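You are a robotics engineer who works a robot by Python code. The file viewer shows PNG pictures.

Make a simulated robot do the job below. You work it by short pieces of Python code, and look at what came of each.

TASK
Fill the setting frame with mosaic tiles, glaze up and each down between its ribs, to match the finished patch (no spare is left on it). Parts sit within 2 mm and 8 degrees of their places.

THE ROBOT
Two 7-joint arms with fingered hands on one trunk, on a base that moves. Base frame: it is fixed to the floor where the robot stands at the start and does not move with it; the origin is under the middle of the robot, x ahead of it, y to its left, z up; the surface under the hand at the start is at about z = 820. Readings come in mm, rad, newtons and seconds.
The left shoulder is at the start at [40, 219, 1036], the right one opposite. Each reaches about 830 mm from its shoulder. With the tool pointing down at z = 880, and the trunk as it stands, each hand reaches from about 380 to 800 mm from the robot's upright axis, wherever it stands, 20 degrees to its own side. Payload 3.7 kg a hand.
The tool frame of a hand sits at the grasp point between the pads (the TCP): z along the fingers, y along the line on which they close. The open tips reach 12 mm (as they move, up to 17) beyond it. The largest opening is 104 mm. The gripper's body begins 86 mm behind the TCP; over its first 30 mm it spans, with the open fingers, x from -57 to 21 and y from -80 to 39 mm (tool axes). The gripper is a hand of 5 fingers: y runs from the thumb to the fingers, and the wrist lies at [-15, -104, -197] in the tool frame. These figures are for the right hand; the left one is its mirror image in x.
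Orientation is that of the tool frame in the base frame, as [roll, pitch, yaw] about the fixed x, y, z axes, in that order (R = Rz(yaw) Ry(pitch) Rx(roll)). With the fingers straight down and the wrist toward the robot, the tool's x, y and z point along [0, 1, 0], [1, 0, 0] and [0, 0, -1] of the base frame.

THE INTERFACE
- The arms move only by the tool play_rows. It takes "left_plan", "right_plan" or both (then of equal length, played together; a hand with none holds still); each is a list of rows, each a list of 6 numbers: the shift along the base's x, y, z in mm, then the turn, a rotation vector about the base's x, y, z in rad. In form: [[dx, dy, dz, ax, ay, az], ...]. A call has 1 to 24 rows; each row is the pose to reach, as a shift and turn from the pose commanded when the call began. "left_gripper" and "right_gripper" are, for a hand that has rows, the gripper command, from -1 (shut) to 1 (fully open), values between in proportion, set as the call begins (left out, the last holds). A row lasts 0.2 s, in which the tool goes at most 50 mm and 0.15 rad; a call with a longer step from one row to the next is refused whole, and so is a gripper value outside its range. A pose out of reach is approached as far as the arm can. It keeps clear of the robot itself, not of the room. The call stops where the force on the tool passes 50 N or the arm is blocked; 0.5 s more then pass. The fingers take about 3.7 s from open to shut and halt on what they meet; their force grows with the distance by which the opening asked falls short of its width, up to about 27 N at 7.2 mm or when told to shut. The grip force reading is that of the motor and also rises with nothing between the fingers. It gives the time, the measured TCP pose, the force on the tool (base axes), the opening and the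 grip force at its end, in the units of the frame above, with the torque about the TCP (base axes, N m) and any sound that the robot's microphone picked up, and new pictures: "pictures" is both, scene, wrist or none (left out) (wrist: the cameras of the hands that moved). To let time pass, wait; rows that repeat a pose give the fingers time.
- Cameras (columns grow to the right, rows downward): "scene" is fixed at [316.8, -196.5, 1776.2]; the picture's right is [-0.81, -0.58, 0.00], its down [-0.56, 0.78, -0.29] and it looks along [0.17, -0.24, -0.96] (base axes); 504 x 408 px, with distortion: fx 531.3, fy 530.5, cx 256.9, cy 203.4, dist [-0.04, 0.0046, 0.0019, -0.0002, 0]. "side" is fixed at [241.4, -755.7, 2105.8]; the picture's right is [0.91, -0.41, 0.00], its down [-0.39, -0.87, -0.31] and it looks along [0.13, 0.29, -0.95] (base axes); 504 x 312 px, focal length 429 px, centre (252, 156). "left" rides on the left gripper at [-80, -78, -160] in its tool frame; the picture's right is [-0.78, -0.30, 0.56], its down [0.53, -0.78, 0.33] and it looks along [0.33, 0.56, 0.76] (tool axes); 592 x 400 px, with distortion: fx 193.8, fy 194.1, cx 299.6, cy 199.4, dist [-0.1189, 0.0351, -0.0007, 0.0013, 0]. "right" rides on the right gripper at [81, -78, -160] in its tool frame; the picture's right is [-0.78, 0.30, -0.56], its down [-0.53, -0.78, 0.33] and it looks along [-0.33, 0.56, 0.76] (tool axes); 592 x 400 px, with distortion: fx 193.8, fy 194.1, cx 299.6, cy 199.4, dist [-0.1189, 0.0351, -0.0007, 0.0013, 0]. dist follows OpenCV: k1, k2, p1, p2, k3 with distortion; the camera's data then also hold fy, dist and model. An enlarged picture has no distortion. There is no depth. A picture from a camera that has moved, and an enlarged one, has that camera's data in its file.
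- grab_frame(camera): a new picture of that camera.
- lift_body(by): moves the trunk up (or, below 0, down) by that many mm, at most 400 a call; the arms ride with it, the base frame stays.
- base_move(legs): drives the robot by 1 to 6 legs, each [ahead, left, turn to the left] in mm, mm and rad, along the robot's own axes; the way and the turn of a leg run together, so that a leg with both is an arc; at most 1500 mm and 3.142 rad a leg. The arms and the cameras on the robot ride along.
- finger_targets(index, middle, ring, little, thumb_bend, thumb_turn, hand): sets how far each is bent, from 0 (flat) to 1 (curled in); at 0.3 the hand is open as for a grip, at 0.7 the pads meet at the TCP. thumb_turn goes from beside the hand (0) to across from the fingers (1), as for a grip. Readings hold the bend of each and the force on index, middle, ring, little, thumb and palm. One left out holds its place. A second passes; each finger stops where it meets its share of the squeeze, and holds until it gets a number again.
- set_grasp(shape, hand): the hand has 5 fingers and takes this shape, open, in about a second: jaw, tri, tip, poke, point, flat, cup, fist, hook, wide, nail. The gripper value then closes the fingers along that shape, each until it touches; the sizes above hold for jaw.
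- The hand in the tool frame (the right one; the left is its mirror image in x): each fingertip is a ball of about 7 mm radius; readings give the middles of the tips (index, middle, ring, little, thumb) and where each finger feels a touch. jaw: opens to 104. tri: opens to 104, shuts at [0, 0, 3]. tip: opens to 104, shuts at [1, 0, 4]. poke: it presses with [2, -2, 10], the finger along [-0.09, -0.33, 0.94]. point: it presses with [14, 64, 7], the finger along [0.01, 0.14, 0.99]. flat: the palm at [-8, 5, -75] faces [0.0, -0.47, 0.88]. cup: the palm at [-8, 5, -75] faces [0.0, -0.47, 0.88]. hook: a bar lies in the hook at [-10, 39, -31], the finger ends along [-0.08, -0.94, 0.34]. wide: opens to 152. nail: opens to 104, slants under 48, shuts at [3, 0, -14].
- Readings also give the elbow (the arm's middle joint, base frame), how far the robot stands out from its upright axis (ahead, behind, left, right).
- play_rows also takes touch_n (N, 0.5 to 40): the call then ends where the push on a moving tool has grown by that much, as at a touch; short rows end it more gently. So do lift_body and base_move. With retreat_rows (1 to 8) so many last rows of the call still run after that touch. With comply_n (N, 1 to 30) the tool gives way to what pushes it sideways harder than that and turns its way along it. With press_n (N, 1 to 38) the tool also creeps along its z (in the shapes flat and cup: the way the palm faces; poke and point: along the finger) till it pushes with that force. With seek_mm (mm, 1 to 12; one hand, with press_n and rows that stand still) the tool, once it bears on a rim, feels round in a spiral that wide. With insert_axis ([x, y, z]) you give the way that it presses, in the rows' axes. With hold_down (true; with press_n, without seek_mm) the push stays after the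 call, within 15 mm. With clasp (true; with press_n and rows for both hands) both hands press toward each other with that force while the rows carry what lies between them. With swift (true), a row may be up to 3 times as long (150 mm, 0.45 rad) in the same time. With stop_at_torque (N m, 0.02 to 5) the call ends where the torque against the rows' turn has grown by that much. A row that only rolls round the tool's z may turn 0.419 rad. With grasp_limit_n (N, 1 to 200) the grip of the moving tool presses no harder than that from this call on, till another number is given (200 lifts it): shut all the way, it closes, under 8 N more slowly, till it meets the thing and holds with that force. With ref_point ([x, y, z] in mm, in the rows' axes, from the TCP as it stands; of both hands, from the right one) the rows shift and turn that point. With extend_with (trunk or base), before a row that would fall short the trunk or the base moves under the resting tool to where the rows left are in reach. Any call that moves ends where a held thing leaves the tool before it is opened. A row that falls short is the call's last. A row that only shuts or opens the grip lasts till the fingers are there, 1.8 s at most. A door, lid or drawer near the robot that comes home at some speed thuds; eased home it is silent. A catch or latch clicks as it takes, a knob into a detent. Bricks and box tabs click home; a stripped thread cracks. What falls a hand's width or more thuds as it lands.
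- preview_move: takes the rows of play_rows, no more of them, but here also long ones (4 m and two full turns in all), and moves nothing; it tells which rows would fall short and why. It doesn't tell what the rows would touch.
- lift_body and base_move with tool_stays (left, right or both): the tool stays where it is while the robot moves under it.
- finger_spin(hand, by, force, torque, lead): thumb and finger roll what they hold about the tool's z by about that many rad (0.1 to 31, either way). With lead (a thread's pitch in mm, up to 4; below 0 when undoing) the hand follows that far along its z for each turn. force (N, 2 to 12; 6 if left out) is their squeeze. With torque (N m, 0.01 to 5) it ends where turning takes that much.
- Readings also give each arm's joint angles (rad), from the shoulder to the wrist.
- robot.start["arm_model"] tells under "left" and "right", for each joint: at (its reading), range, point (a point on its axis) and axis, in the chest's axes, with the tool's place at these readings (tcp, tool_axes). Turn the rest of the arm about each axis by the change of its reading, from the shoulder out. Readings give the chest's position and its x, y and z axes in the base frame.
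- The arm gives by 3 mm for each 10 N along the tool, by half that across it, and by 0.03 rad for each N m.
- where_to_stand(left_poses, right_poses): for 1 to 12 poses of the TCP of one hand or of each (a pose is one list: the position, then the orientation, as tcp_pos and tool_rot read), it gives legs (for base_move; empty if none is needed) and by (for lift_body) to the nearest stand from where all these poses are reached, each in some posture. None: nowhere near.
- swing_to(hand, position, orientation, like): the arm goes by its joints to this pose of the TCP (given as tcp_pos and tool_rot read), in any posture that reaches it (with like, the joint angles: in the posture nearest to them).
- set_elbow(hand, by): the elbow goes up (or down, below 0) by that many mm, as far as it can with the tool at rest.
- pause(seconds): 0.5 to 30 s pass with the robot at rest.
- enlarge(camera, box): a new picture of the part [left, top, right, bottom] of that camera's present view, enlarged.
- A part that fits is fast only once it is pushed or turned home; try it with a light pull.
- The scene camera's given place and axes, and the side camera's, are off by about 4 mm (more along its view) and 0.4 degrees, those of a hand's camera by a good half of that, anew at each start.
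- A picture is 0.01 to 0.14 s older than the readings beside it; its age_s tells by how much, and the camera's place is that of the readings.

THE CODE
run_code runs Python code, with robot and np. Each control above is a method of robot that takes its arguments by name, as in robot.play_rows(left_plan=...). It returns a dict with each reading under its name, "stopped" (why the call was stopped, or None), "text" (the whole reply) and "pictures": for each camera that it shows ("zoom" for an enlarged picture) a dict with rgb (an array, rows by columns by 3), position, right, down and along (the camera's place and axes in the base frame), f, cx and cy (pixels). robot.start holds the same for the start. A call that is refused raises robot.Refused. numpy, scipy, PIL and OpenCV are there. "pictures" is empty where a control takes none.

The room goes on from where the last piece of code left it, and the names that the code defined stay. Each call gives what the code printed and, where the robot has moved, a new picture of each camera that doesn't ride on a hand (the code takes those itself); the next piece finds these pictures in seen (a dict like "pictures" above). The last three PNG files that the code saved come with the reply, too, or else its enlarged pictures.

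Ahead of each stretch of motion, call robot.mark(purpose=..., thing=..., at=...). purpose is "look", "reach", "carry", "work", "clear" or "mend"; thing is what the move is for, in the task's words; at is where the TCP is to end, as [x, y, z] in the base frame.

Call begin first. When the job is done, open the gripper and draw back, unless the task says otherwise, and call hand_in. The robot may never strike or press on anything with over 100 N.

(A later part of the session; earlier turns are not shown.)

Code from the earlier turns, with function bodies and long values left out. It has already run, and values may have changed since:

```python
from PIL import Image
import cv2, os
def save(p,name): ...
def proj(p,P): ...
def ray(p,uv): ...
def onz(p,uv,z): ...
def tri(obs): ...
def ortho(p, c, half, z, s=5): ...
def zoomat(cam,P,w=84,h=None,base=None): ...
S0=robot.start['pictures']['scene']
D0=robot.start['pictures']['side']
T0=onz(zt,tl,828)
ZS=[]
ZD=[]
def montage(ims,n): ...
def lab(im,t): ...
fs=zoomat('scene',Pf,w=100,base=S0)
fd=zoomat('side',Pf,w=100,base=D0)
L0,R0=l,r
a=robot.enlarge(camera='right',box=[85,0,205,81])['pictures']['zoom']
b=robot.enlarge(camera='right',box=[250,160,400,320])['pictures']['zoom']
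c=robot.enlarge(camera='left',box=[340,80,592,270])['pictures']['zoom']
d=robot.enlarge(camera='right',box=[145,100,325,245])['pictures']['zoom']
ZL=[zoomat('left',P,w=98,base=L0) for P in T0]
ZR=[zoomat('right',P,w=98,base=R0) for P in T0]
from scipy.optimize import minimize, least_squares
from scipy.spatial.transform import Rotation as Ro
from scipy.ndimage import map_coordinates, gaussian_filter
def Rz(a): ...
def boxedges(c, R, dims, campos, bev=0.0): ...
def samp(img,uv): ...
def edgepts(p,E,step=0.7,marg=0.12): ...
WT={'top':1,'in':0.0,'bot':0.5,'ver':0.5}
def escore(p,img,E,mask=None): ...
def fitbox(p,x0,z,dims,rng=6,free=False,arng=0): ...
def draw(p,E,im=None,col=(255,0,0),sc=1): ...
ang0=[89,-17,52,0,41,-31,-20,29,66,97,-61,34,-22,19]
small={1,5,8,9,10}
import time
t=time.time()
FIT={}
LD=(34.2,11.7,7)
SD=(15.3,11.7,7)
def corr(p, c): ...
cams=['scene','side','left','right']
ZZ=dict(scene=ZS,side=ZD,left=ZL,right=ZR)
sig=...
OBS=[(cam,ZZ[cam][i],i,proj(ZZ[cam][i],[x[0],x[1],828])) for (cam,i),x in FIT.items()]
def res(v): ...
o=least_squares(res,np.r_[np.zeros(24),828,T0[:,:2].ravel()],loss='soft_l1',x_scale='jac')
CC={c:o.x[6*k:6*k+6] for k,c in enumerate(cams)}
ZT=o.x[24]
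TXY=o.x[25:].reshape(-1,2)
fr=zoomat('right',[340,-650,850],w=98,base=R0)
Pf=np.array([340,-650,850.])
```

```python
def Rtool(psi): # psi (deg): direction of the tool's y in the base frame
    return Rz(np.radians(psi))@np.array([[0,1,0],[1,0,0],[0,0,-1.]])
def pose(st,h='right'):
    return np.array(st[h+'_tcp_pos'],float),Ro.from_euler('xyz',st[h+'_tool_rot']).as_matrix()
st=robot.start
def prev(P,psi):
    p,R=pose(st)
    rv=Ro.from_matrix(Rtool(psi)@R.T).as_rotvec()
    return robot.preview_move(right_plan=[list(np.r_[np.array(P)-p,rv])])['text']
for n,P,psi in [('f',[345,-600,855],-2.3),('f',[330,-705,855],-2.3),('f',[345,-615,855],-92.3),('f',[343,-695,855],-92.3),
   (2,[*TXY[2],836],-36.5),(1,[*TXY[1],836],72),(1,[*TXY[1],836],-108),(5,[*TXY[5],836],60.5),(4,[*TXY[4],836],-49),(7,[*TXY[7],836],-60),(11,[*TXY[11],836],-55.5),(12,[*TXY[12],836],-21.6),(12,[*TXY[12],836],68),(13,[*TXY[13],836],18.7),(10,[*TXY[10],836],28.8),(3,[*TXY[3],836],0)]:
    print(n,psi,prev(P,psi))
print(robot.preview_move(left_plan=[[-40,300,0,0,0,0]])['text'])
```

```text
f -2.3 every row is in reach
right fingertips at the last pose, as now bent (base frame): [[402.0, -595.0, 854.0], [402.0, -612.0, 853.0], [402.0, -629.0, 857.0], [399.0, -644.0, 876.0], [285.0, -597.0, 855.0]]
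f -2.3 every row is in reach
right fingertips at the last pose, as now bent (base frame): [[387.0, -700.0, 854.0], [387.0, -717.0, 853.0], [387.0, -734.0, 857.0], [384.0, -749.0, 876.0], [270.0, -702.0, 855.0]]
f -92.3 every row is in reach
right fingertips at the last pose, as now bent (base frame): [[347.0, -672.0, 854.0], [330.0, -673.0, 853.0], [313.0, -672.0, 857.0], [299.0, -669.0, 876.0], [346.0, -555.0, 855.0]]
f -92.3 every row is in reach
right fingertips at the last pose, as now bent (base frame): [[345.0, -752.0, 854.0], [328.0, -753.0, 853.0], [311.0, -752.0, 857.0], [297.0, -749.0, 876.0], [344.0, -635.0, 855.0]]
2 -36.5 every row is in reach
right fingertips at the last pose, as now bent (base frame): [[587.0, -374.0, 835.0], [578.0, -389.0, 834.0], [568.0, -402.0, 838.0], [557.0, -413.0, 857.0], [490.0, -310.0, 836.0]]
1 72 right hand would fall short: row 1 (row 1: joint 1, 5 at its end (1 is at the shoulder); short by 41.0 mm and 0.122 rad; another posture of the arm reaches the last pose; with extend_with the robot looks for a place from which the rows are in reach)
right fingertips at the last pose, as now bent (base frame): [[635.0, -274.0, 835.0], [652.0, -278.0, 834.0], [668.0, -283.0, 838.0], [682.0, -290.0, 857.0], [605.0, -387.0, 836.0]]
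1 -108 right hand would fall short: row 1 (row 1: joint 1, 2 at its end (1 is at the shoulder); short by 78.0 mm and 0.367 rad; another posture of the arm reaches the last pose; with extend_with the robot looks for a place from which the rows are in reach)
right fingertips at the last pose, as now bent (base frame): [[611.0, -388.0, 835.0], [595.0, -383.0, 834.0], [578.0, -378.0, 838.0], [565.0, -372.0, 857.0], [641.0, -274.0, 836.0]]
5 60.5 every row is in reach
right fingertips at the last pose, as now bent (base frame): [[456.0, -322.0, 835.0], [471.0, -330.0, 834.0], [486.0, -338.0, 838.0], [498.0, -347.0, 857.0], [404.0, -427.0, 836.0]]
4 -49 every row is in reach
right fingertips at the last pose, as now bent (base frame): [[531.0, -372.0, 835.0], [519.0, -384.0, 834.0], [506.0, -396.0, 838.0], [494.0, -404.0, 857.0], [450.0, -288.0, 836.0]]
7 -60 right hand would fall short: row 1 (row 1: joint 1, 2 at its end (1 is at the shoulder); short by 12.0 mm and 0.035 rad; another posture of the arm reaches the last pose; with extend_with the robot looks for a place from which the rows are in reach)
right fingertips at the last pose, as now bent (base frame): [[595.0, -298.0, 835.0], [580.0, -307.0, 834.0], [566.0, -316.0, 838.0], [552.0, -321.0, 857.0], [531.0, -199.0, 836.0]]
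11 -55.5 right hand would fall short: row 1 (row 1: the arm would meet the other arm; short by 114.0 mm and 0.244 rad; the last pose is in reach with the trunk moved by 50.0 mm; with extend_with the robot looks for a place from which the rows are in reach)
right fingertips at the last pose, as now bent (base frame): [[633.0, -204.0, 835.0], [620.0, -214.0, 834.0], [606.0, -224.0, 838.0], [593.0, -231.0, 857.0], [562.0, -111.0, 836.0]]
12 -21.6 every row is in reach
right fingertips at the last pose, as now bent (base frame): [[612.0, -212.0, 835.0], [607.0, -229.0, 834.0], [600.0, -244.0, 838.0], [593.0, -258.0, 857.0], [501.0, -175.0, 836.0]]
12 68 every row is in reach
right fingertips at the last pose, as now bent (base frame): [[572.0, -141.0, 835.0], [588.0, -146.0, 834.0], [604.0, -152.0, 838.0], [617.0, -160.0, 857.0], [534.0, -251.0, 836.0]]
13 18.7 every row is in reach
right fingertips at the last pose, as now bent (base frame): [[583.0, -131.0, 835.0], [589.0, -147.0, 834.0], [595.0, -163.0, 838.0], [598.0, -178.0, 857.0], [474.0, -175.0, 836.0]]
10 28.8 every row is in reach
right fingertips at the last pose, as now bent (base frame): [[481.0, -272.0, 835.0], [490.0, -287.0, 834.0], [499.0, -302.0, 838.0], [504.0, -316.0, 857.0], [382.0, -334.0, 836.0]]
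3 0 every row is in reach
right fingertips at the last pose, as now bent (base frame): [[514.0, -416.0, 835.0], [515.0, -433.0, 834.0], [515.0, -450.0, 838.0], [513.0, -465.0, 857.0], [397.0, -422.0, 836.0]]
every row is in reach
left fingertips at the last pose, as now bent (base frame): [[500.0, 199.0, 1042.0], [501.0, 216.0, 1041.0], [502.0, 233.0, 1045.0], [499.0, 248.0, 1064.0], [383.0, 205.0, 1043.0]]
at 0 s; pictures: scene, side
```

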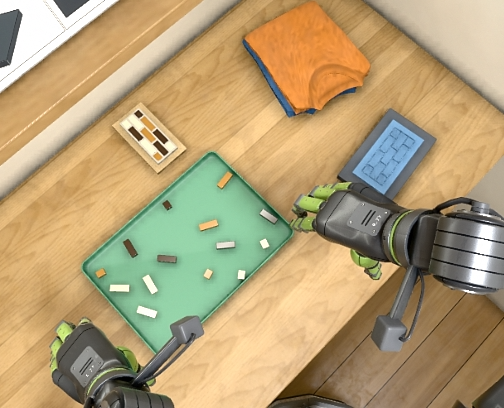

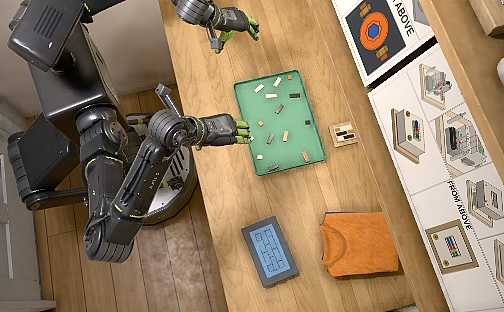

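```python
AM=robot.start['arm_model']['right'];q0=np.array(AM['at']);RG=np.array(AM['range'])
def fk(q,chest=np.array([-0.6,-1.5,1034.8])):
    R=np.eye(3);t=np.zeros(3);pts=[]
    for i in range(7):
        a=np.array(AM['axis'][i]);p=np.array(AM['point'][i]);pts.append(R@p+t+chest)
        Ri=Ro.from_rotvec(a*(q[i]-q0[i])).as_matrix();t=t+R@(p-Ri@p);R=R@Ri
    return R@np.array(AM['tcp'])+t+chest,R@np.array(AM['tool_axes']).T,np.array(pts)
def ik(P,Rt,dz=0,q=None):
    ch=np.array([-0.6,-1.5,1034.8+dz]);mid=RG.mean(1);hw=(RG[:,1]-RG[:,0])/2
    def f(q):
        p,R,_=fk(q,ch);return np.r_[(p-P),200*Ro.from_matrix(R@Rt.T).as_rotvec(),0.5*((q-mid)/hw)**4]
    o=least_squares(f,q0 if q is None else q,bounds=(RG[:,0],RG[:,1]))
    return o.x,np.linalg.norm(o.fun[:6]),np.min(hw-abs(o.x-mid)),fk(o.x,ch)[2][3]
for dz in (0,120):
  print(dz)
  for n,P,psi in [('f',[345,-600,855],-2.3),('f',[330,-705,855],-2.3),('f',[345,-615,855],-92.3),('f',[343,-695,855],-92.3),
   (2,[*TXY[2],836],-36.5),(1,[*TXY[1],836],72),(5,[*TXY[5],836],60.5),(4,[*TXY[4],836],-49),(7,[*TXY[7],836],-60),(11,[*TXY[11],836],-55.5),(12,[*TXY[12],836],-21.6),(10,[*TXY[10],836],28.8),(3,[*TXY[3],836],0)]:
    q,e,m,el=ik(np.array(P),Rtool(psi),dz);print(n,psi,q.round(2),round(e,1),round(m,2),el.round())
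```

```text
0
f -2.3 [-0.44  1.12  0.98  1.66  1.33 -1.44 -0.25] 0.0 0.57 [  -3. -512.  921.]
f -2.3 [-0.35  1.26  0.92  1.17  1.44 -1.41 -0.61] 0.0 0.6 [  23. -526.  957.]
f -92.3 [-0.03  1.99 -0.32  1.78  1.28 -1.32  1.9 ] 0.0 0.58 [  61. -510. 1159.]
f -92.3 [-0.03  1.92 -0.34  1.5   1.28 -1.23  1.65] 0.0 0.65 [  61. -519. 1138.]
2 -36.5 [-0.9   2.33  0.61  1.79  1.22 -1.02  1.68] 0.0 0.24 [ 226. -440. 1164.]
1 72 [ 1.49  0.52 -1.12  0.35  1.8  -1.56 -1.44] 0.0 0.31 [ 323. -359. 1021.]
5 60.5 [ 0.83  1.35 -0.71  1.67  1.91 -1.28 -0.85] 0.0 0.73 [ 109. -525.  993.]
4 -49 [-0.87  2.32  0.62  1.96  1.21 -1.23  1.97] 0.0 0.24 [ 220. -442. 1170.]
7 -60 [-1.15  2.57  0.95  1.62  1.32 -1.43  2.07] 10.2 0.0 [ 295. -377. 1138.]
11 -55.5 [-1.15  2.57  1.02  1.68  1.28 -1.27  2.08] 64.8 0.0 [ 294. -376. 1139.]
12 -21.6 [-1.09  2.55  0.9   1.77  1.19 -1.09  1.67] 0.0 0.02 [ 285. -383. 1150.]
10 28.8 [-0.49  1.96  0.26  2.07  1.65 -0.55  0.18] 0.0 0.44 [ 115. -509. 1139.]
3 0 [ 0.94  1.5  -0.92  1.92  1.26 -1.01  0.48] 0.0 0.59 [  76. -534. 1025.]
120
f -2.3 [-0.36  0.91  0.77  1.6   1.19 -1.26 -0.39] 0.0 0.75 [ -12. -478.  980.]
f -2.3 [-0.25  1.1   0.71  1.1   1.39 -1.22 -0.75] 0.0 0.79 [  21. -507. 1024.]
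f -92.3 [ 0.5   1.57 -0.84  1.72  0.88 -1.42  1.93] 0.0 0.58 [  58. -535. 1149.]
f -92.3 [ 0.53  1.56 -0.87  1.44  0.92 -1.26  1.71] 0.0 0.75 [  60. -535. 1147.]
2 -36.5 [ 1.17  0.99 -1.42  1.71  0.67 -1.32  1.5 ] 0.0 0.69 [ 216. -472. 1084.]
1 72 [ 1.31  0.4  -0.74  0.13  1.48 -1.43 -1.67] 5.9 0.1 [ 330. -329. 1093.]
5 60.5 [ 0.39  1.18 -0.44  1.59  1.74 -1.16 -0.99] 0.0 0.85 [ 104. -509. 1045.]
4 -49 [ 1.28  1.   -1.61  1.88  0.7  -1.5   1.85] 0.0 0.51 [ 218. -475. 1103.]
7 -60 [-1.15  2.57  0.62  1.72  1.21 -1.01  2.29] 53.7 0.0 [ 294. -381. 1252.]
11 -55.5 [-1.15  2.57  0.72  1.76  1.18 -0.93  2.26] 105.2 0.0 [ 294. -380. 1254.]
12 -21.6 [-1.15  2.57  0.61  1.81  0.91 -0.76  1.98] 39.4 0.0 [ 294. -381. 1252.]
10 28.8 [ 0.57  1.3  -0.85  1.98  1.17 -0.79  0.15] 0.0 0.53 [ 103. -520. 1081.]
3 0 [ 0.5   1.4  -0.79  1.84  1.01 -0.76  0.57] 0.0 0.68 [  83. -529. 1104.]
at 0 s; pictures: none, as the robot has not moved
```

```python
qg=np.array([1.0,1.0,-1.2,1.7,0.8,-1.3,1.0])
for dz in (0,80,130):
  print(dz)
  for n,P,psi in [('f',[345,-600,900],-2.3),('f',[345,-615,900],-92.3),
   (2,[*TXY[2],880],-36.5),(1,[*TXY[1],836],72),(1,[*TXY[1],836],-108),(4,[*TXY[4],880],-49),(7,[*TXY[7],836],-60),(7,[*TXY[7],880],-60),(11,[*TXY[11],836],-55.5),(11,[*TXY[11],880],-55.5),(12,[*TXY[12],880],-21.6),(6,[*TXY[6],880],-21.6)]:
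    q,e,m,el=ik(np.array(P),Rtool(psi),dz,qg);print(n,psi,q.round(2),round(e,1),round(m,2),el.round())
print(RG.T)
```

```text
0
f -2.3 [ 1.44  1.88 -1.29  1.64  1.75 -1.09 -0.21] 0.0 0.69 [ -37. -526. 1052.]
f -92.3 [ 0.04  2.05 -0.3   1.76  1.36 -1.37  1.82] 0.0 0.52 [  52. -502. 1178.]
2 -36.5 [ 1.76  1.03 -1.68  1.78  1.04 -1.48  1.41] 0.0 0.53 [ 217. -479. 1068.]
1 72 [ 1.49  0.52 -1.12  0.35  1.8  -1.56 -1.44] 0.0 0.31 [ 323. -359. 1021.]
1 -108 [ 1.64  0.22 -1.9   0.45  1.32 -1.81  2.04] 0.0 0.2 [ 352. -268. 1050.]
4 -49 [ 1.92  1.03 -1.87  1.95  1.1  -1.62  1.75] 0.0 0.38 [ 211. -479. 1093.]
7 -60 [ 1.82  0.6  -1.94  1.57  1.19 -1.61  2.01] 0.0 0.4 [ 305. -382. 1095.]
7 -60 [ 1.93  0.59 -1.98  1.56  1.28 -1.63  1.97] 0.0 0.38 [ 298. -379. 1126.]
11 -55.5 [ 1.78  0.33 -1.92  1.33  1.23 -1.59  1.97] 0.0 0.42 [ 340. -302. 1093.]
11 -55.5 [ 1.89  0.32 -1.95  1.32  1.33 -1.6   1.93] 0.0 0.4 [ 333. -300. 1124.]
12 -21.6 [ 1.78  0.72 -1.72  1.76  1.08 -1.44  1.46] 0.0 0.57 [ 285. -413. 1086.]
6 -21.6 [ 1.67  0.65 -1.6   1.42  1.05 -1.36  1.2 ] 0.0 0.65 [ 303. -393. 1063.]
80
f -2.3 [ 1.31  1.89 -1.47  1.66  1.8  -0.79 -0.26] 0.0 0.68 [ -38. -526. 1139.]
f -92.3 [-0.1   1.93 -0.31  1.78  1.2  -1.29  1.96] 0.0 0.63 [  68. -517. 1220.]
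2 -36.5 [ 1.47  1.03 -1.57  1.78  0.86 -1.4   1.47] 0.0 0.6 [ 218. -480. 1099.]
1 72 [ 1.39  0.42 -0.99  0.13  1.7  -1.48 -1.62] 1.4 0.1 [ 333. -331. 1073.]
1 -108 [ 1.45  0.15 -1.67  0.29  1.07 -1.71  2.02] 0.0 0.26 [ 353. -247. 1075.]
4 -49 [ 1.62  1.04 -1.76  1.95  0.91 -1.57  1.82] 0.0 0.44 [ 217. -481. 1121.]
7 -60 [ 1.58  0.6  -1.85  1.53  1.   -1.58  2.06] 0.0 0.43 [ 311. -382. 1113.]
7 -60 [ 1.71  0.6  -1.91  1.56  1.11 -1.6   2.04] 0.0 0.41 [ 309. -383. 1148.]
11 -55.5 [ 1.56  0.33 -1.84  1.29  1.04 -1.56  2.01] 0.0 0.45 [ 345. -302. 1109.]
11 -55.5 [ 1.69  0.33 -1.89  1.32  1.15 -1.57  1.99] 0.0 0.43 [ 344. -303. 1145.]
12 -21.6 [ 1.53  0.73 -1.65  1.76  0.88 -1.4   1.5 ] 0.0 0.61 [ 289. -414. 1106.]
6 -21.6 [ 1.45  0.65 -1.51  1.42  0.88 -1.3   1.24] 0.0 0.71 [ 302. -393. 1087.]
130
f -2.3 [ 1.17  1.85 -1.52  1.64  1.87 -0.6  -0.32] 0.0 0.71 [ -24. -528. 1194.]
f -92.3 [-0.22  1.8  -0.23  1.76  1.07 -1.3   2.01] 0.0 0.71 [  73. -528. 1229.]
2 -36.5 [ 1.29  1.01 -1.49  1.74  0.75 -1.35  1.49] 0.0 0.65 [ 218. -476. 1117.]
1 72 [ 1.31  0.41 -1.2   0.13  1.93 -1.38 -1.68] 7.2 0.1 [ 329. -329. 1098.]
1 -108 [ 1.31  0.06 -0.76  0.13  0.15 -1.62  1.95] 4.6 0.1 [ 349. -223. 1097.]
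4 -49 [ 1.42  1.02 -1.68  1.91  0.78 -1.53  1.84] 0.0 0.48 [ 219. -479. 1137.]
7 -60 [ 1.42  0.59 -1.77  1.47  0.88 -1.56  2.06] 0.0 0.45 [ 310. -378. 1121.]
7 -60 [ 1.56  0.6  -1.84  1.53  0.99 -1.58  2.06] 0.0 0.43 [ 311. -381. 1158.]
11 -55.5 [ 1.42  0.31 -1.77  1.23  0.91 -1.54  2.  ] 0.0 0.47 [ 342. -297. 1115.]
11 -55.5 [ 1.55  0.33 -1.83  1.28  1.03 -1.56  2.01] 0.0 0.45 [ 345. -302. 1154.]
12 -21.6 [ 1.37  0.71 -1.58  1.73  0.75 -1.37  1.51] 0.0 0.63 [ 286. -411. 1115.]
6 -21.6 [ 1.31  0.63 -1.44  1.39  0.76 -1.26  1.25] 0.0 0.75 [ 299. -388. 1099.]
[[-1.1519 -0.4014 -2.5656  0.0349 -2.8623 -2.0071 -3.002 ]
 [ 2.9671  2.5656  2.5656  2.5133  2.8623  2.0071  3.002 ]]
at 0 s; pictures: none, as the robot has not moved
```

```python
def plane(p,a,b):
    d=ray(p,[a,b]);n=np.cross(d[0],d[1]);n/=np.linalg.norm(n);return n,n@p['position']
n1,d1=plane(S0,(0,168),(190,0));n2,d2=plane(D0,(283,0),(432,312))
for y in (-400,0): print('shelf',np.linalg.solve([n1,n2,[0,1,0]],[d1,d2,y]))
print('wall',onz(D0,[(100,94),(130,88),(160,80)],0))
def show(s,h='right'):
    p,R=pose(s,h)
    print('t',s['time'],'stop',s['stopped'],'| pos',p,'psi %.1f'%np.degrees(np.arctan2(R[1,1],R[0,1])),'z',R[:2,2].round(3),'gap',s[h+'_finger_gap'],'grip',s[h+'_grip_force'],'F',s[h+'_contact_force'],'ff',s[h+'_finger forces'])
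    print('   tips',s[h+'_fingertips'],'q',s[h+'_joint angles'],'chest',s['chest position'])
P=[TXY[2,0],TXY[2,1],960]
robot.mark(purpose='reach',thing='long orange mosaic tile',at=[float(P[0]),float(P[1]),836.])
st=robot.set_grasp(shape='tip',hand='right');show(st)
q,_,_,_=ik(np.array(P),Rtool(-36.5),0,qg)
st=robot.swing_to(hand='right',position=[float(v) for v in P],orientation=Ro.from_matrix(Rtool(-36.5)).as_euler('xyz').tolist(),like=q.tolist());show(st);print(st['text'])
R1=robot.grab_frame(camera='right')['pictures']['right'];save(R1,'a.png')
```

```text
shelf [ 494.2971 -400.     1464.9995]
shelf [ 490.3733    0.     1545.1223]
wall [[-81.4815 543.5473   0.    ]
 [ 79.2213 511.1961   0.    ]
 [245.7801 490.0795   0.    ]]
t 0.9 stop None | pos [ 322.9 -371.9 1111.5] psi -0.0 z [-0.002  0.002] gap 103.2 grip 0.1 F [-0.6, 0.1, 0.1] ff [0.1, 0.0, 0.0, 0.1, 0.1, 0.0]
   tips [[0.3, 57.5, 3.5], [-8.8, -4.0, -43.0], [-25.1, -8.2, -50.1], [-36.5, -10.1, -54.7], [0.3, -59.0, 2.6]] q [0.463, 1.963, 0.312, 1.988, 1.969, -1.517, 0.504] chest [-0.7, -1.5, 1034.8]
t 5.6 stop None | pos [ 538.  -345.3  958.8] psi -36.4 z [ 0.003 -0.001] gap 104.0 grip 0.0 F [-1.2, 0.6, 1.1] ff [0.0, 0.0, 0.0, 0.0, 0.0, 0.0]
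   tips [[-0.3, 58.7, 2.4], [-9.0, -4.1, -46.8], [-24.9, -7.1, -54.3], [-36.0, -8.3, -62.4], [0.6, -60.3, 1.2]] q [2.009, 0.986, -1.761, 1.726, 1.199, -1.559, 1.328] chest [2.5, -1.6, 1033.9]
time: 5.6
left_tcp_pos: [482.9, -95.8, 1043.9]
left_tool_rot: [-3.141, -0.003, 1.572]
left_contact_force: [0.1, 0.3, -0.3]
left_ft_torque: [-0.02, -0.02, 0.02]
left_finger_gap: 103.9
left_grip_force: 0.2
left_shape: jaw
left_bend: [0.3, 0.3, 0.3, 0.3, 0.3, 0.97]
left_finger forces: [0.1, 0.0, 0.0, 0.1, 0.0, 0.1]
left_fingertips: [[-6.0, 57.9, 3.0], [11.2, 58.4, 4.0], [27.7, 60.5, -0.1], [42.8, 57.1, -19.5], [0.3, -59.6, 2.2]]
left_joint angles: [1.789, -0.061, -1.129, 1.384, 1.033, -1.904, 1.253]
left_elbow: [347.1, 181.7, 1113.7]
right_tcp_pos: [538.0, -345.3, 958.8]
right_tool_rot: [3.139, -0.001, 0.936]
right_contact_force: [-1.2, 0.6, 1.1]
right_ft_torque: [0.01, -0.01, 0.0]
right_finger_gap: 104.0
right_grip_force: 0.0
right_shape: tip
right_bend: [0.3, 0.93, 0.95, 0.96, 0.3, 0.97]
right_finger forces: [0.0, 0.0, 0.0, 0.0, 0.0, 0.0]
right_fingertips: [[-0.3, 58.7, 2.4], [-9.0, -4.1, -46.8], [-24.9, -7.1, -54.3], [-36.0, -8.3, -62.4], [0.6, -60.3, 1.2]]
right_joint angles: [2.009, 0.986, -1.761, 1.726, 1.199, -1.559, 1.328]
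right_elbow: [215.8, -472.6, 1112.2]
trunk travel left (down, up): [-273.0, 198.0]
robot x, y, heading: [-0.1, -0.9, 0.005]
stands out: [596.0, 410.0, 276.0, 546.0]
chest position: [2.5, -1.6, 1033.9]
chest axes: [[1.0, 0.0, -0.0018], [0.0, 1.0, 0.002], [0.0018, -0.002, 1.0]]
at 6 s; pictures: scene, side, a.png
```

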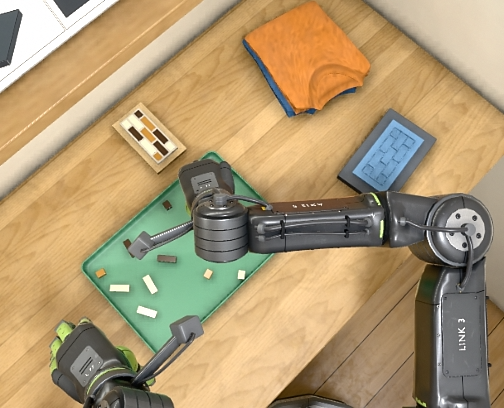

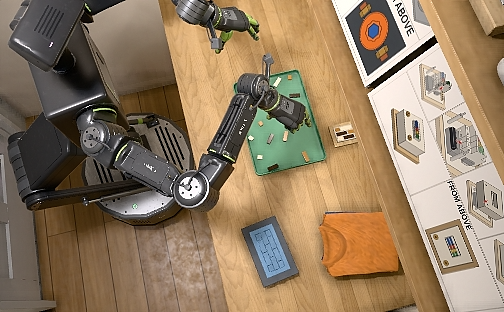

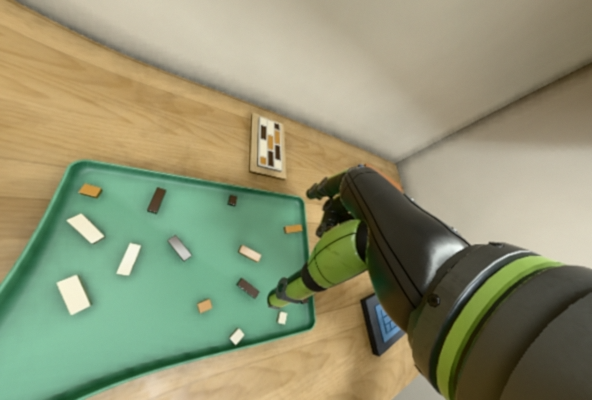

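```python
TANG=np.array([np.median([FIT[c,i][2] for c in cams if (c,i) in FIT]) for i in range(14)]);print(TANG.round(1))
OBS=[(cam,ZZ[cam][i],i,proj(ZZ[cam][i],[x[0],x[1],828]),0) for (cam,i),x in FIT.items()]
NV=[0]
def dims(i): return SD if i in small else LD
def meas_tiles(ids,rng=3,name='a.png',add=True):
    base=robot.grab_frame(camera='right')['pictures']['right'];ims=[];out={}
    if add: NV[0]+=1
    for i in ids:
        P=np.r_[TXY[i],ZT];z=zoomat('right',P,w=98,base=base);zc=corr(z,CC['right'])
        x,s=fitbox(zc,[*TXY[i],TANG[i]],ZT,dims(i),rng=rng);out[i]=x
        print(i,(x-[*TXY[i],TANG[i]]).round(2),round(s,1))
        if add: OBS.append(('right',z,i,proj(zc,[x[0],x[1],ZT]),NV[0]))
        im=draw(zc,boxedges(np.array([x[0],x[1],ZT]),Rz(np.radians(x[2])),dims(i),zc['position']))
        ims.append(lab(im[60:340,146:446],i))
    Image.fromarray(montage(ims,min(4,len(ims)))).save(name);return out
meas_tiles([0,1,2,4,5,6,7,8,9,10,11,12,13])
ZFIX=[None]
def ba():
    global CC,ZT,TXY
    nv=NV[0]+1
    def res(v):
        C={c:v[6*k:6*k+6] for k,c in enumerate(cams)};z=v[24];XY=v[25:53].reshape(-1,2);V=v[53:].reshape(-1,6)
        r=[C[c]/np.array(sig[c])*1.5 for c in cams]+[(V/[.2,.2,.2,.001,.001,.001]).ravel()]
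        r.append([0 if ZFIX[0] is None else (z-ZFIX[0])/.5])
        for cam,p,i,uv,k in OBS:
            P=np.r_[XY[i],z];r.append((proj(corr(p,C[cam]+(V[k] if cam=='right' else 0)),P)-uv)*np.linalg.norm(P-p['position'])/p['f']/0.2)
        return np.concatenate(r)
    o=least_squares(res,np.r_[np.concatenate([CC[c] for c in cams]),ZT,TXY.ravel(),np.zeros(6*nv)],loss='soft_l1',f_scale=2,x_scale='jac')
    CC={c:o.x[6*k:6*k+6] for k,c in enumerate(cams)};ZT=o.x[24];TXY=o.x[25:53].reshape(-1,2)
    print(o.x[:24].reshape(4,6),ZT,TXY[2],'rms',np.sqrt(np.mean(o.fun[25+6*nv:]**2))*.2);print(o.x[53:].reshape(-1,6))
    print(np.sqrt(np.diag(np.linalg.inv(o.jac.T@o.jac)))[18:27])
ba()
def mj(t): return t*t*(3-2*t)
def gapcmd(g): return float(np.clip(g/52-1,-1,1))
def rows_to(P,psi,via=None,vmax=42,wmax=0.135,R=None,nmin=2):
    # smooth path from the present pose; via: Bezier control points
    p,R0_=pose(st);Rt=Rtool(psi) if R is None else R
    rv=Ro.from_matrix(Rt@R0_.T).as_rotvec()
    C=np.array([p]+list(via or [])+[P],float)
    def bez(t):
        c=C.copy()
        while len(c)>1: c=c[:-1]*(1-t)+c[1:]*t
        return c[0]
    for n in range(nmin,25):
        ts=mj(np.arange(n+1)/n);W=np.array([np.r_[bez(t)-p,rv*t] for t in ts]);d=np.diff(W,axis=0)
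        if np.linalg.norm(d[:,:3],axis=1).max()<=vmax and np.linalg.norm(d[:,3:],axis=1).max()<=wmax: break
    return W[1:].tolist()
rows=rows_to([*TXY[2],862],TANG[2]-90,nmin=14);n=len(rows)
lrows=[[70*mj((k+1)/n),165*mj((k+1)/n),45*mj((k+1)/n),0,0,0] for k in range(n)]
print(robot.preview_move(left_plan=lrows,right_plan=rows)['text'][:100])
st=robot.play_rows(left_plan=lrows,right_plan=rows,right_gripper=gapcmd(24));show(st);print(st['left_elbow'],st['stands out'])
b=robot.enlarge(camera='right',box=[235,190,355,271])['pictures']['zoom']
c=zoomat('left',pose(st)[0],w=98)
Image.fromarray(np.hstack([b['rgb'][:399],c['rgb'][:399]])).save('b.png')
```

```text
[ 89.4 -18.   53.4  -0.1  41.2 -29.9 -20.8  30.2  67.2  96.9 -61.3  34.6 -21.6  18.7]
0 [-1.22 -0.99 -0.3 ] 5.9
1 [-0.83 -0.69 -0.83] 5.8
2 [-1.35 -0.07  0.11] 6.5
4 [-0.19 -1.71 -0.48] 5.5
5 [-1.68 -0.29  0.58] 7.9
6 [-0.69 -0.15  0.09] 5.9
7 [-0.3  -0.99  0.14] 6.1
8 [-0.57  0.   -0.03] 5.1
9 [-1.24 -0.49 -0.5 ] 5.4
10 [-1.47 -0.18 -0.28] 8.7
11 [-1.    0.23  0.15] 8.1
12 [-1.24 -0.04  0.06] 7.5
13 [-1.14  0.1  -0.  ] 6.9
[[-0.5029  0.4231  1.4006 -0.0001 -0.0034  0.0011]
 [-0.028  -1.7321  0.9011  0.004  -0.0035  0.0004]
 [ 1.5226  0.4327 -2.798  -0.0015 -0.0022  0.0009]
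 [-0.2295 -1.9614 -0.922   0.0041  0.0026  0.0025]] 835.0578847990278 [ 537.1239 -344.8482] rms 0.2684266049698923
[[ 0.0073 -0.0277 -0.0306  0.0004  0.0002  0.0008]
 [-0.0124 -0.0079  0.0216  0.      0.0002 -0.0004]]
[1.0475 0.95   1.1295 0.0014 0.0014 0.0016 1.4601 0.8829 0.7823]
every row is in reach
left fingertips at the last pose, as now bent (base frame): [[610.0, 64.0, 108
t 9.4 stop None | pos [ 537.7 -344.   861.8] psi -36.8 z [-0.001  0.001] gap 24.4 grip 0.1 F [-0.2, -0.3, 0.2] ff [0.1, 0.0, 0.0, 0.0, 0.1, 0.1]
   tips [[-0.2, 18.0, 4.1], [-9.0, -4.1, -46.8], [-24.9, -7.1, -54.3], [-37.1, -8.4, -62.1], [0.5, -20.4, 3.3]] q [1.829, 1.023, -1.822, 1.805, 1.047, -1.421, 1.475] chest [2.5, -1.3, 1035.0]
[321.1, 314.1, 1148.0] [627.0, 410.0, 387.0, 552.0]
at 9 s; pictures: scene, side, a.png, b.png
```

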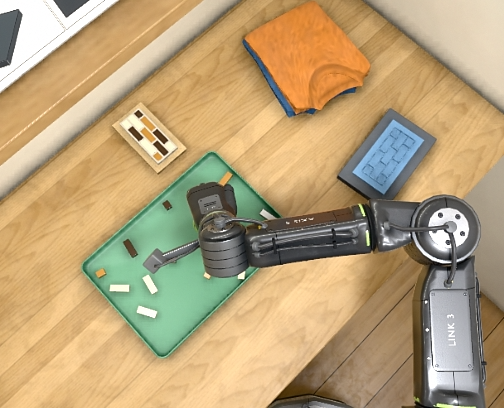

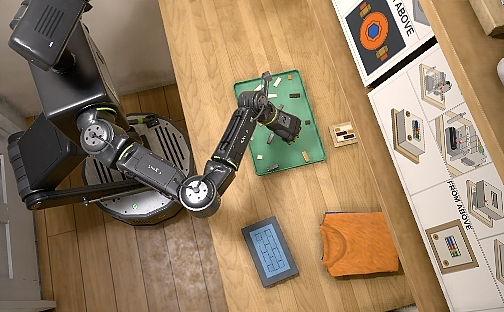

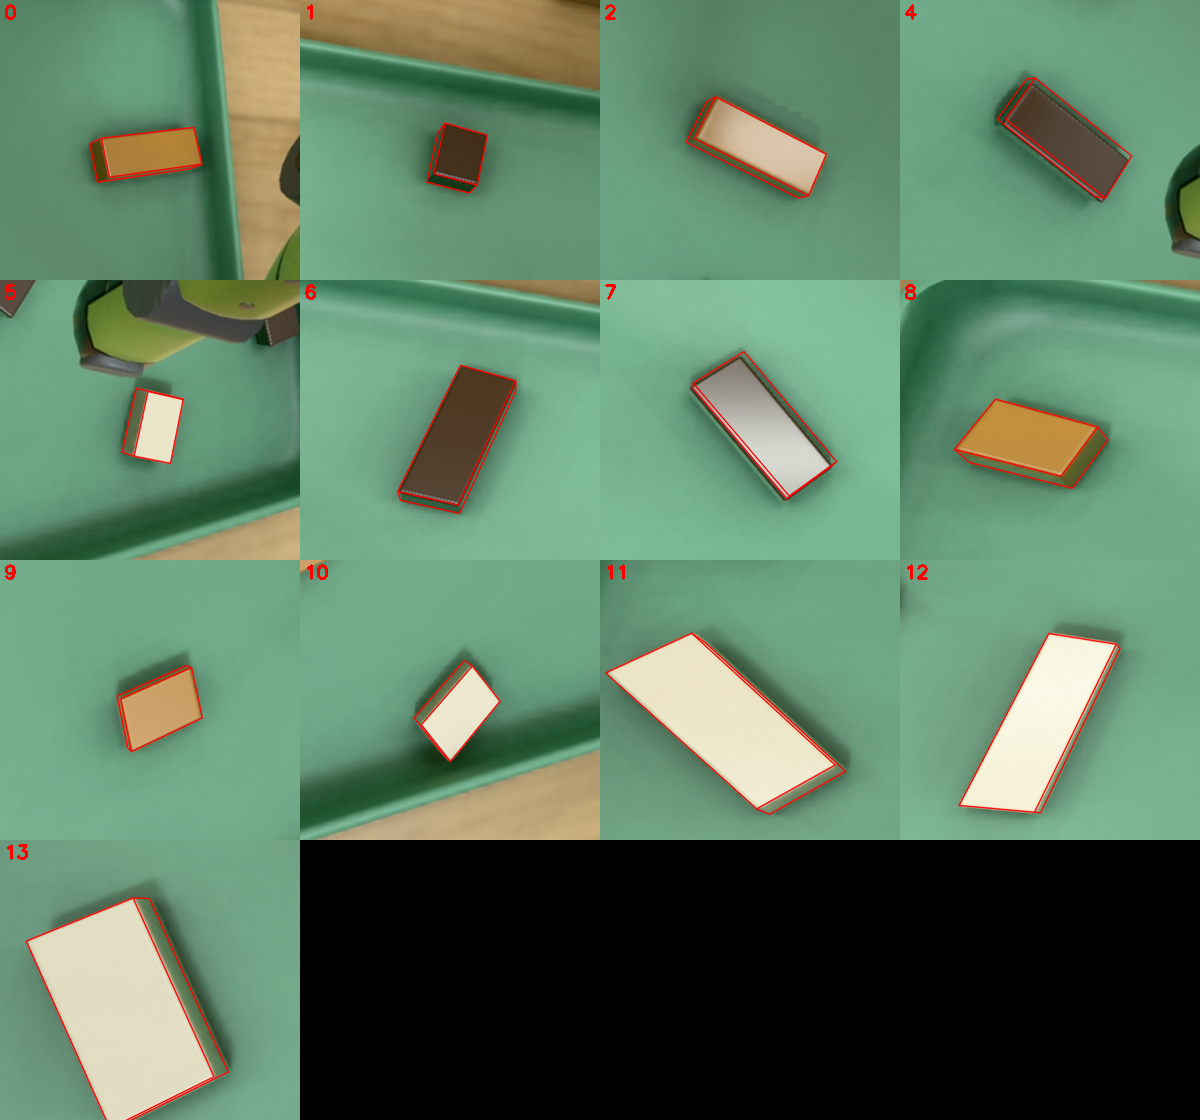

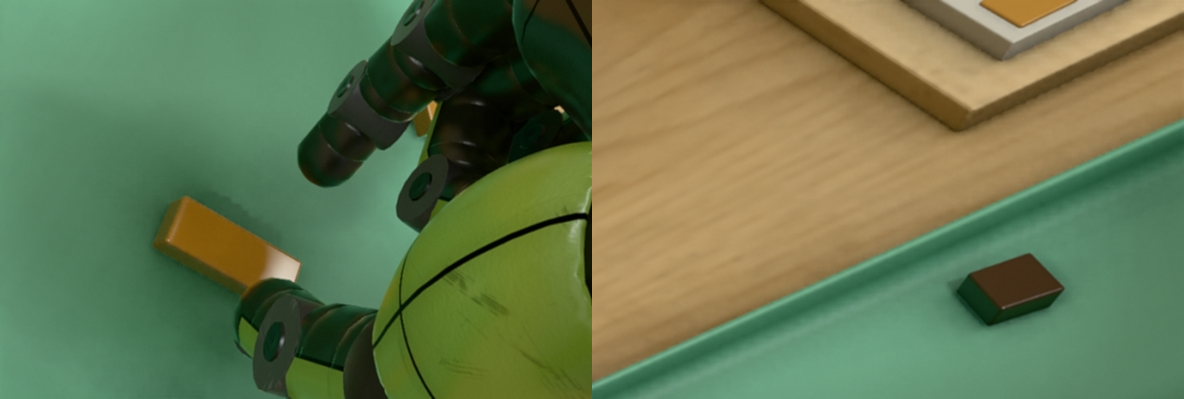

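```python
OBS[:]=[o for o in OBS if not(o[4]==1 and o[2] in(4,7))]
meas_tiles([1,2,6,7,9,10,11,12],rng=1);ba()
def circ(p,im,P,r,col=(0,255,255)):
    uv=proj(p,P);rr=r*p['f']/((P-p['position'])@p['along'])
    cv2.circle(im,tuple((uv*16).round().astype(int).tolist()),int(rr*16),col,1,cv2.LINE_AA,4)
def handzoom(): return robot.enlarge(camera='right',box=[243,200,342,267])['pictures']['zoom']
z=corr(handzoom(),CC['right']);im=np.ascontiguousarray(z['rgb'].copy());p,R=pose(st);tp=np.array(st['right_fingertips'])
circ(z,im,p+R@tp[0],7);circ(z,im,p+R@tp[4],7.5)
sd=zoomat('side',p,base=D0)
Image.fromarray(im).resize((1184,800),Image.BICUBIC).save('b.png');save(sd,'c.png')
```

```text
1 [-1.51  1.08 -1.54] 6.1
2 [-0.27  1.63  0.22] 4.0
6 [-1.87  0.22  0.09] 5.4
7 [-0.11  0.49 -0.16] 4.9
9 [-0.21  0.7   0.36] 4.7
10 [0.08 1.07 0.38] 8.3
11 [-1.67 -0.6  -0.08] 6.3
12 [-1.   -0.12  0.02] 7.1
[[-0.5756  1.0733 -0.4798 -0.0009 -0.0039  0.0013]
 [-0.3881 -1.4914 -1.7991  0.0043 -0.0037  0.0007]
 [ 0.5844  1.7219 -1.784  -0.0019 -0.0026  0.0014]
 [-1.2391 -2.412  -1.2668  0.0035  0.0006  0.0029]] 832.6669793611844 [ 537.5267 -343.5292] rms 0.21400931499195108
[[ 0.02    0.0373 -0.0755  0.0002  0.0006  0.0005]
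 [-0.3012  0.1854  0.5239 -0.0006 -0.0001 -0.0009]
 [ 0.2239 -0.3112 -0.3329  0.0008 -0.0004  0.0008]]
[1.1095 0.9697 1.0641 0.0013 0.0013 0.0015 1.413  0.8581 0.7567]
at 9 s; pictures: a.png, b.png, c.png
```

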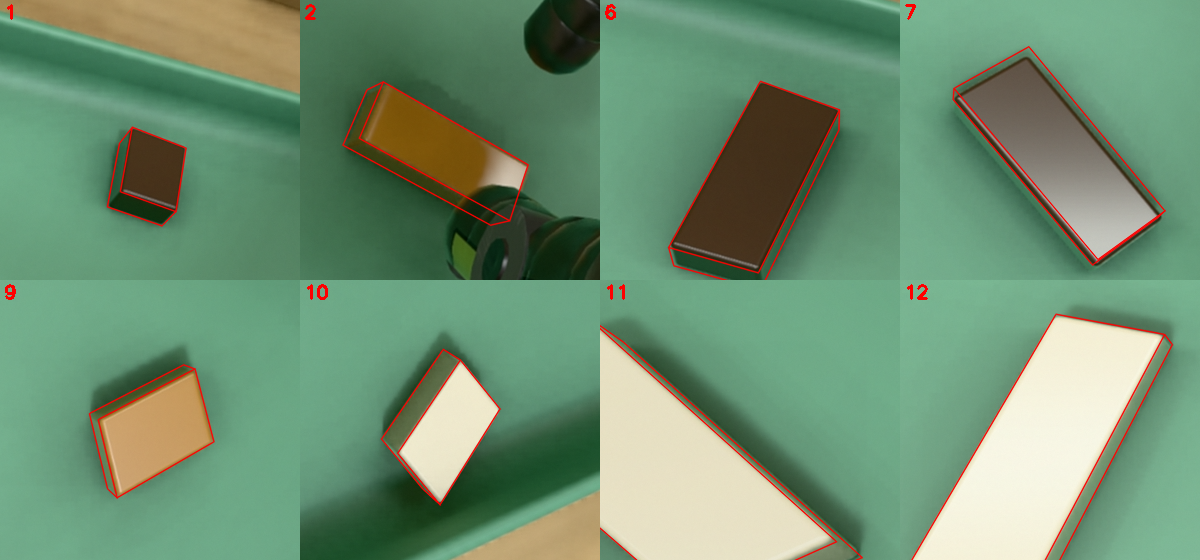

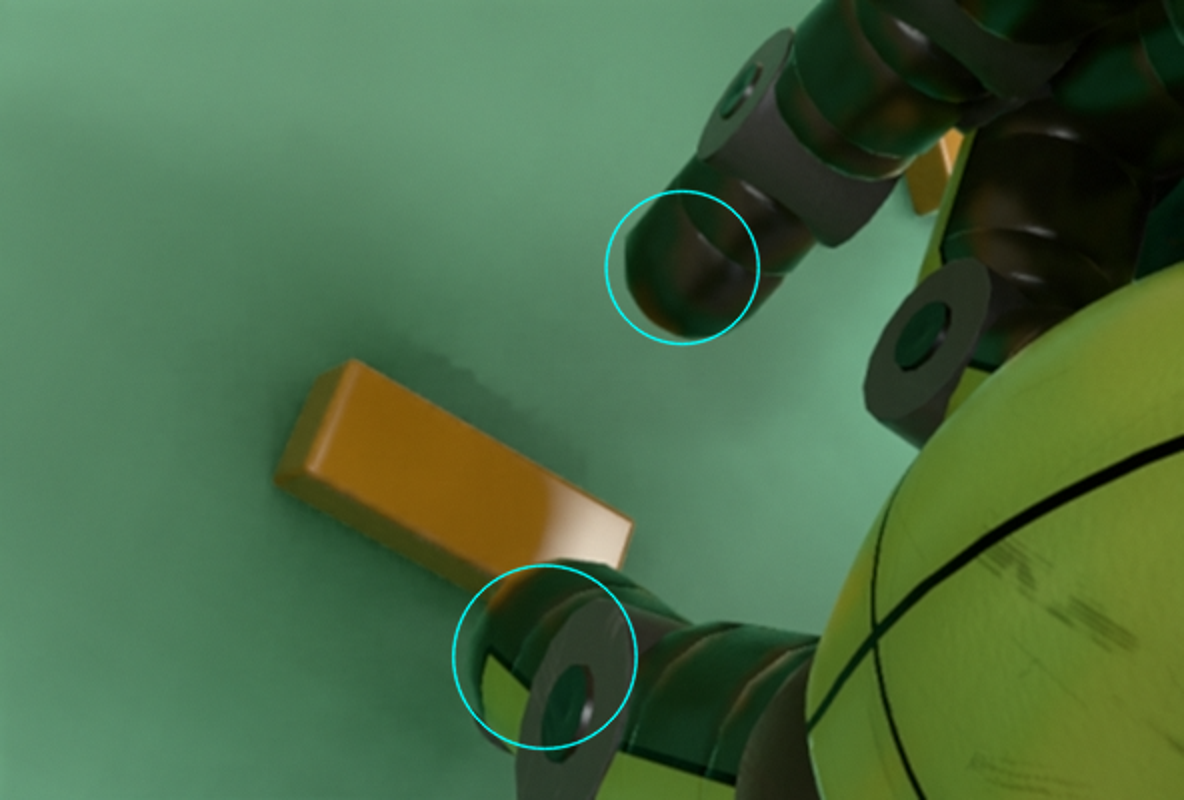

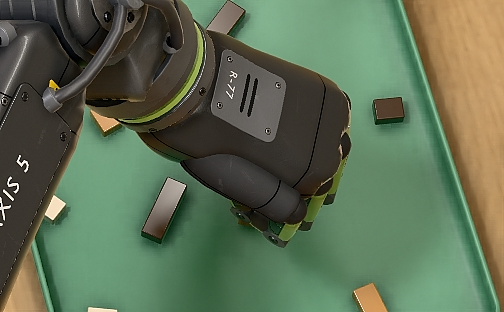

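```python
OBS[:]=[o for o in OBS if not(o[4]==2 and o[2] in(7,11,12))]
p,R=pose(st);tg=np.r_[TXY[2],0]+R[:,1]*0.7;d=tg[:2]-p[:2]
zs=[857,852,847,843,841,839.8,838.8,838,837.2,836.4,835.6,834.8,834,833.2,832.4]
st=robot.play_rows(right_plan=[[d[0],d[1],z-p[2],0,0,0] for z in zs],touch_n=2);show(st);print(st['text'][:300])
print([ (k,v) for k,v in st.items() if 'touch' in k])
z=corr(handzoom(),CC['right']);save(z,'a.png')
```

```text
t 12.6 stop stopped in row 13 (right hand): the force on the tool changed by as much as was asked; the commanded pose now lies on the row's line, as far along as the tool got | pos [ 537.8 -345.6  836.7] psi -36.8 z [-0.001  0.001] gap 24.4 grip 0.1 F [0.3, -0.4, 1.1] ff [1.5, 0.1, 0.0, 0.1, 0.0, 0.0]
   tips [[-0.2, 18.0, 4.1], [-9.0, -4.1, -46.8], [-24.9, -7.1, -54.3], [-37.1, -8.4, -62.1], [0.5, -20.4, 3.3]] q [1.78, 1.021, -1.854, 1.805, 1.0, -1.37, 1.515] chest [2.3, -0.7, 1037.4]
time: 12.6
left_tcp_pos: [551.9, 69.4, 1090.1]
left_tool_rot: [-3.141, -0.003, 1.572]
left_contact_force: [0.2, 0.4, 0.2]
left_ft_torque: [-0.03, -0.01, -0.01]
left_finger_gap: 103.9
left_grip_force: 0.1
left_shape: jaw
left_bend: [0.3, 0.3, 0.3, 0.3, 0.3, 0.97]
left_finger forces: [0.0, 0.0, 0.0, 0
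[('right_touch', [[2.9, 20.6, 11.6], None, None, None, None])]
at 13 s; pictures: scene, side, a.png
```

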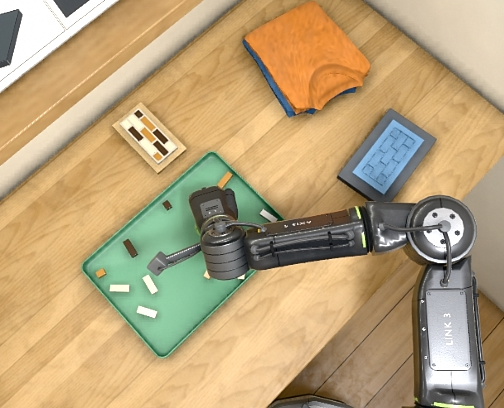

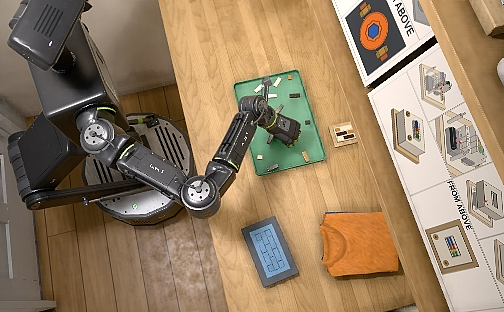

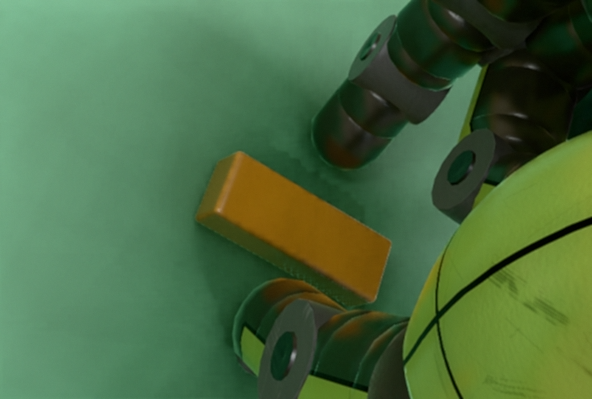

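```python
ZFIX[0]=832.5
meas_tiles([1,2,6,9,10],rng=1,name='c.png');ba()
st=robot.play_rows(right_plan=[[0,0.8,1.0,0,0,0]]*2,right_gripper=-1,grasp_limit_n=4);show(st);print(st.get('right_touch'))
z=corr(handzoom(),CC['right']);save(z,'a.png')
```

```text
1 [ 0.51  0.93 -0.94] 6.0
2 [0.71 0.65 0.43] 4.6
6 [0.38 0.7  0.08] 5.8
9 [0.69 0.78 0.44] 4.8
10 [ 0.76  0.77 -0.15] 7.7
[[-0.5548  0.7275 -0.6342 -0.0011 -0.0043  0.0012]
 [-0.2942 -1.2909 -2.027   0.0046 -0.0035  0.0006]
 [ 0.5056  1.5059 -1.6217 -0.002  -0.0029  0.0014]
 [-1.1958 -2.3651 -1.0525  0.0041  0.0007  0.003 ]] 832.478225987444 [ 537.9312 -343.5023] rms 0.18916402174373773
[[ 0.0141  0.0312 -0.0734  0.0001  0.0004  0.0005]
 [-0.3883  0.0809  0.3765 -0.0003 -0.0006 -0.0004]
 [-0.0093 -0.321  -0.2491  0.0015 -0.0006  0.0006]
 [ 0.3186  0.1035 -0.0007 -0.0006  0.001  -0.0002]]
[0.6997 0.8931 0.7483 0.0013 0.0013 0.0015 0.4689 0.8188 0.7032]
t 13.5 stop None | pos [ 537.9 -343.5  836.3] psi -36.8 z [-0.001  0.001] gap 7.8 grip 3.8 F [0.7, 0.6, -0.5] ff [1.2, 0.1, 0.0, 0.0, 1.1, 0.0]
   tips [[1.6, 10.9, 5.3], [-9.0, -4.1, -46.8], [-24.9, -7.1, -54.3], [-37.1, -8.4, -62.1], [1.3, -13.5, 3.7]] q [1.782, 1.021, -1.852, 1.808, 1.002, -1.374, 1.517] chest [2.4, -0.8, 1037.4]
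[[1.3, 4.6, 5.4], None, None, None, [0.6, -7.2, 5.0]]
at 13 s; pictures: scene, side, c.png, a.png
```

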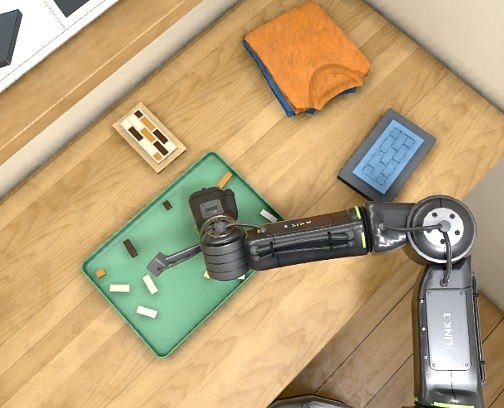

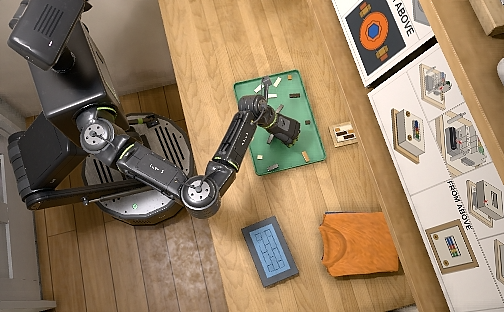

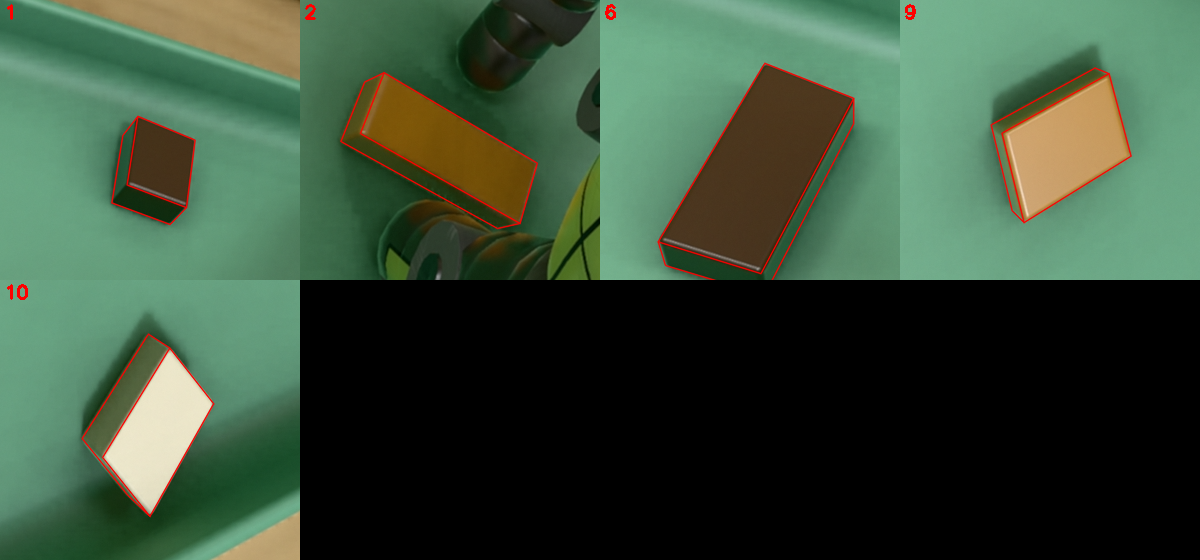

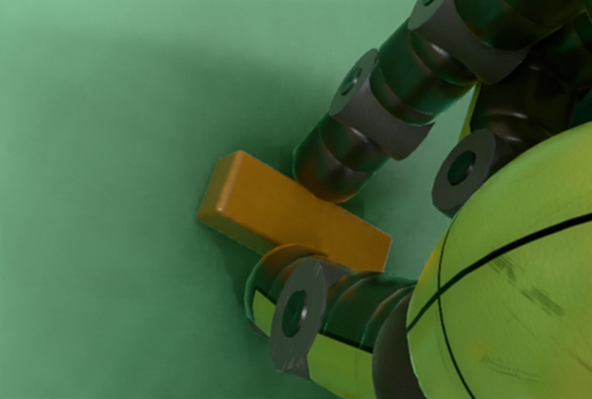

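```python
def ribs(pu,pv):
    Ls=[]
    for v in (-1.5,-.5,.5,1.5): Ls.append(((-1.5*pu,v*pv),(1.5*pu,v*pv)))
    for u in (-1.5,1.5): Ls.append(((u*pu,-1.5*pv),(u*pu,1.5*pv)))
    for u in (-.5,.5): Ls.append(((u*pu,-.5*pv),(u*pu,.5*pv)))
    for u in (-1,0,1):
        for s in (-1,1): Ls.append(((u*pu,s*.5*pv),(u*pu,s*1.5*pv)))
    return np.array(Ls)
def ribpts(pu,pv):
    P=[];N=[]
    for (a,b),(a0,b0) in zip(ribs(pu,pv),ribs(37.8,15.3)):
        n=int(np.linalg.norm(b0-a0));t=((np.arange(n)+.5)/n)[:,None];d=(b-a)/np.linalg.norm(b-a)
        P.append(a+(b-a)*t);N.append(np.tile([-d[1],d[0]],(n,1)))
    return np.vstack(P),np.vstack(N)
def f2w(F,uv,dz=0):
    uv=np.asarray(uv,float);return np.concatenate([uv,np.zeros(uv.shape[:-1]+(1,))+dz],-1)@Rz(np.radians(F[3])).T+F[:3]
def ribscore(p,img,F,pu,pv,w=1.0):
    P,N=ribpts(pu,pv)
    c=samp(img,proj(p,f2w(F,P)))[:,0];a=samp(img,proj(p,f2w(F,P+w*N)))[:,0];b=samp(img,proj(p,f2w(F,P-w*N)))[:,0]
    return np.mean(np.minimum(c-a,c-b))
fs=zoomat('scene',[342,-652,844],w=100,base=S0);fd=zoomat('side',[342,-652,844],w=90,base=D0)
V=[(corr(fs,CC['scene']),),(corr(fd,CC['side']),)]
def fobj(x,sg): return -sum(ribscore(v[0],G[sg][k],x[:4],x[4],x[5]) for k,v in enumerate(V))
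G={sg:[gaussian_filter(v[0]['rgb'].astype(float).mean(2),sg)[...,None] for v in V] for sg in (1.0,0.4)}
best=min((fobj([x,y,z,-92.3,37.9,15.5],1.0),x,y,z) for x in np.arange(336,345,.7) for y in np.arange(-656,-647,.7) for z in (842,844,846))
x=np.array([*best[1:],-92.3,37.9,15.5])
for sg in (1.0,.4):
    o=minimize(fobj,x,args=(sg,),method='Nelder-Mead',options=dict(initial_simplex=np.vstack([x,x+np.diag([.4,.4,.8,.3,.15,.15])])));x=o.x;print(x,o.fun)
FR=x[:4].copy();PU,PV=x[4:]
def ribE(F): return [(f2w(F,a),f2w(F,b),'r') for a,b in ribs(PU,PV)]
Image.fromarray(np.vstack([draw(v[0],ribE(FR),cv2.resize(v[0]['rgb'],None,fx=2,fy=2,interpolation=cv2.INTER_CUBIC),sc=2) for v in V])).save('a.png')
```

```text
[ 339.5828 -648.4529  845.968   -92.3348   37.9116   15.4626] -26.40403177061853
[ 339.708  -648.7116  845.5758  -92.2968   37.9001   15.4333] -75.49587108954024
at 13 s; pictures: a.png
```

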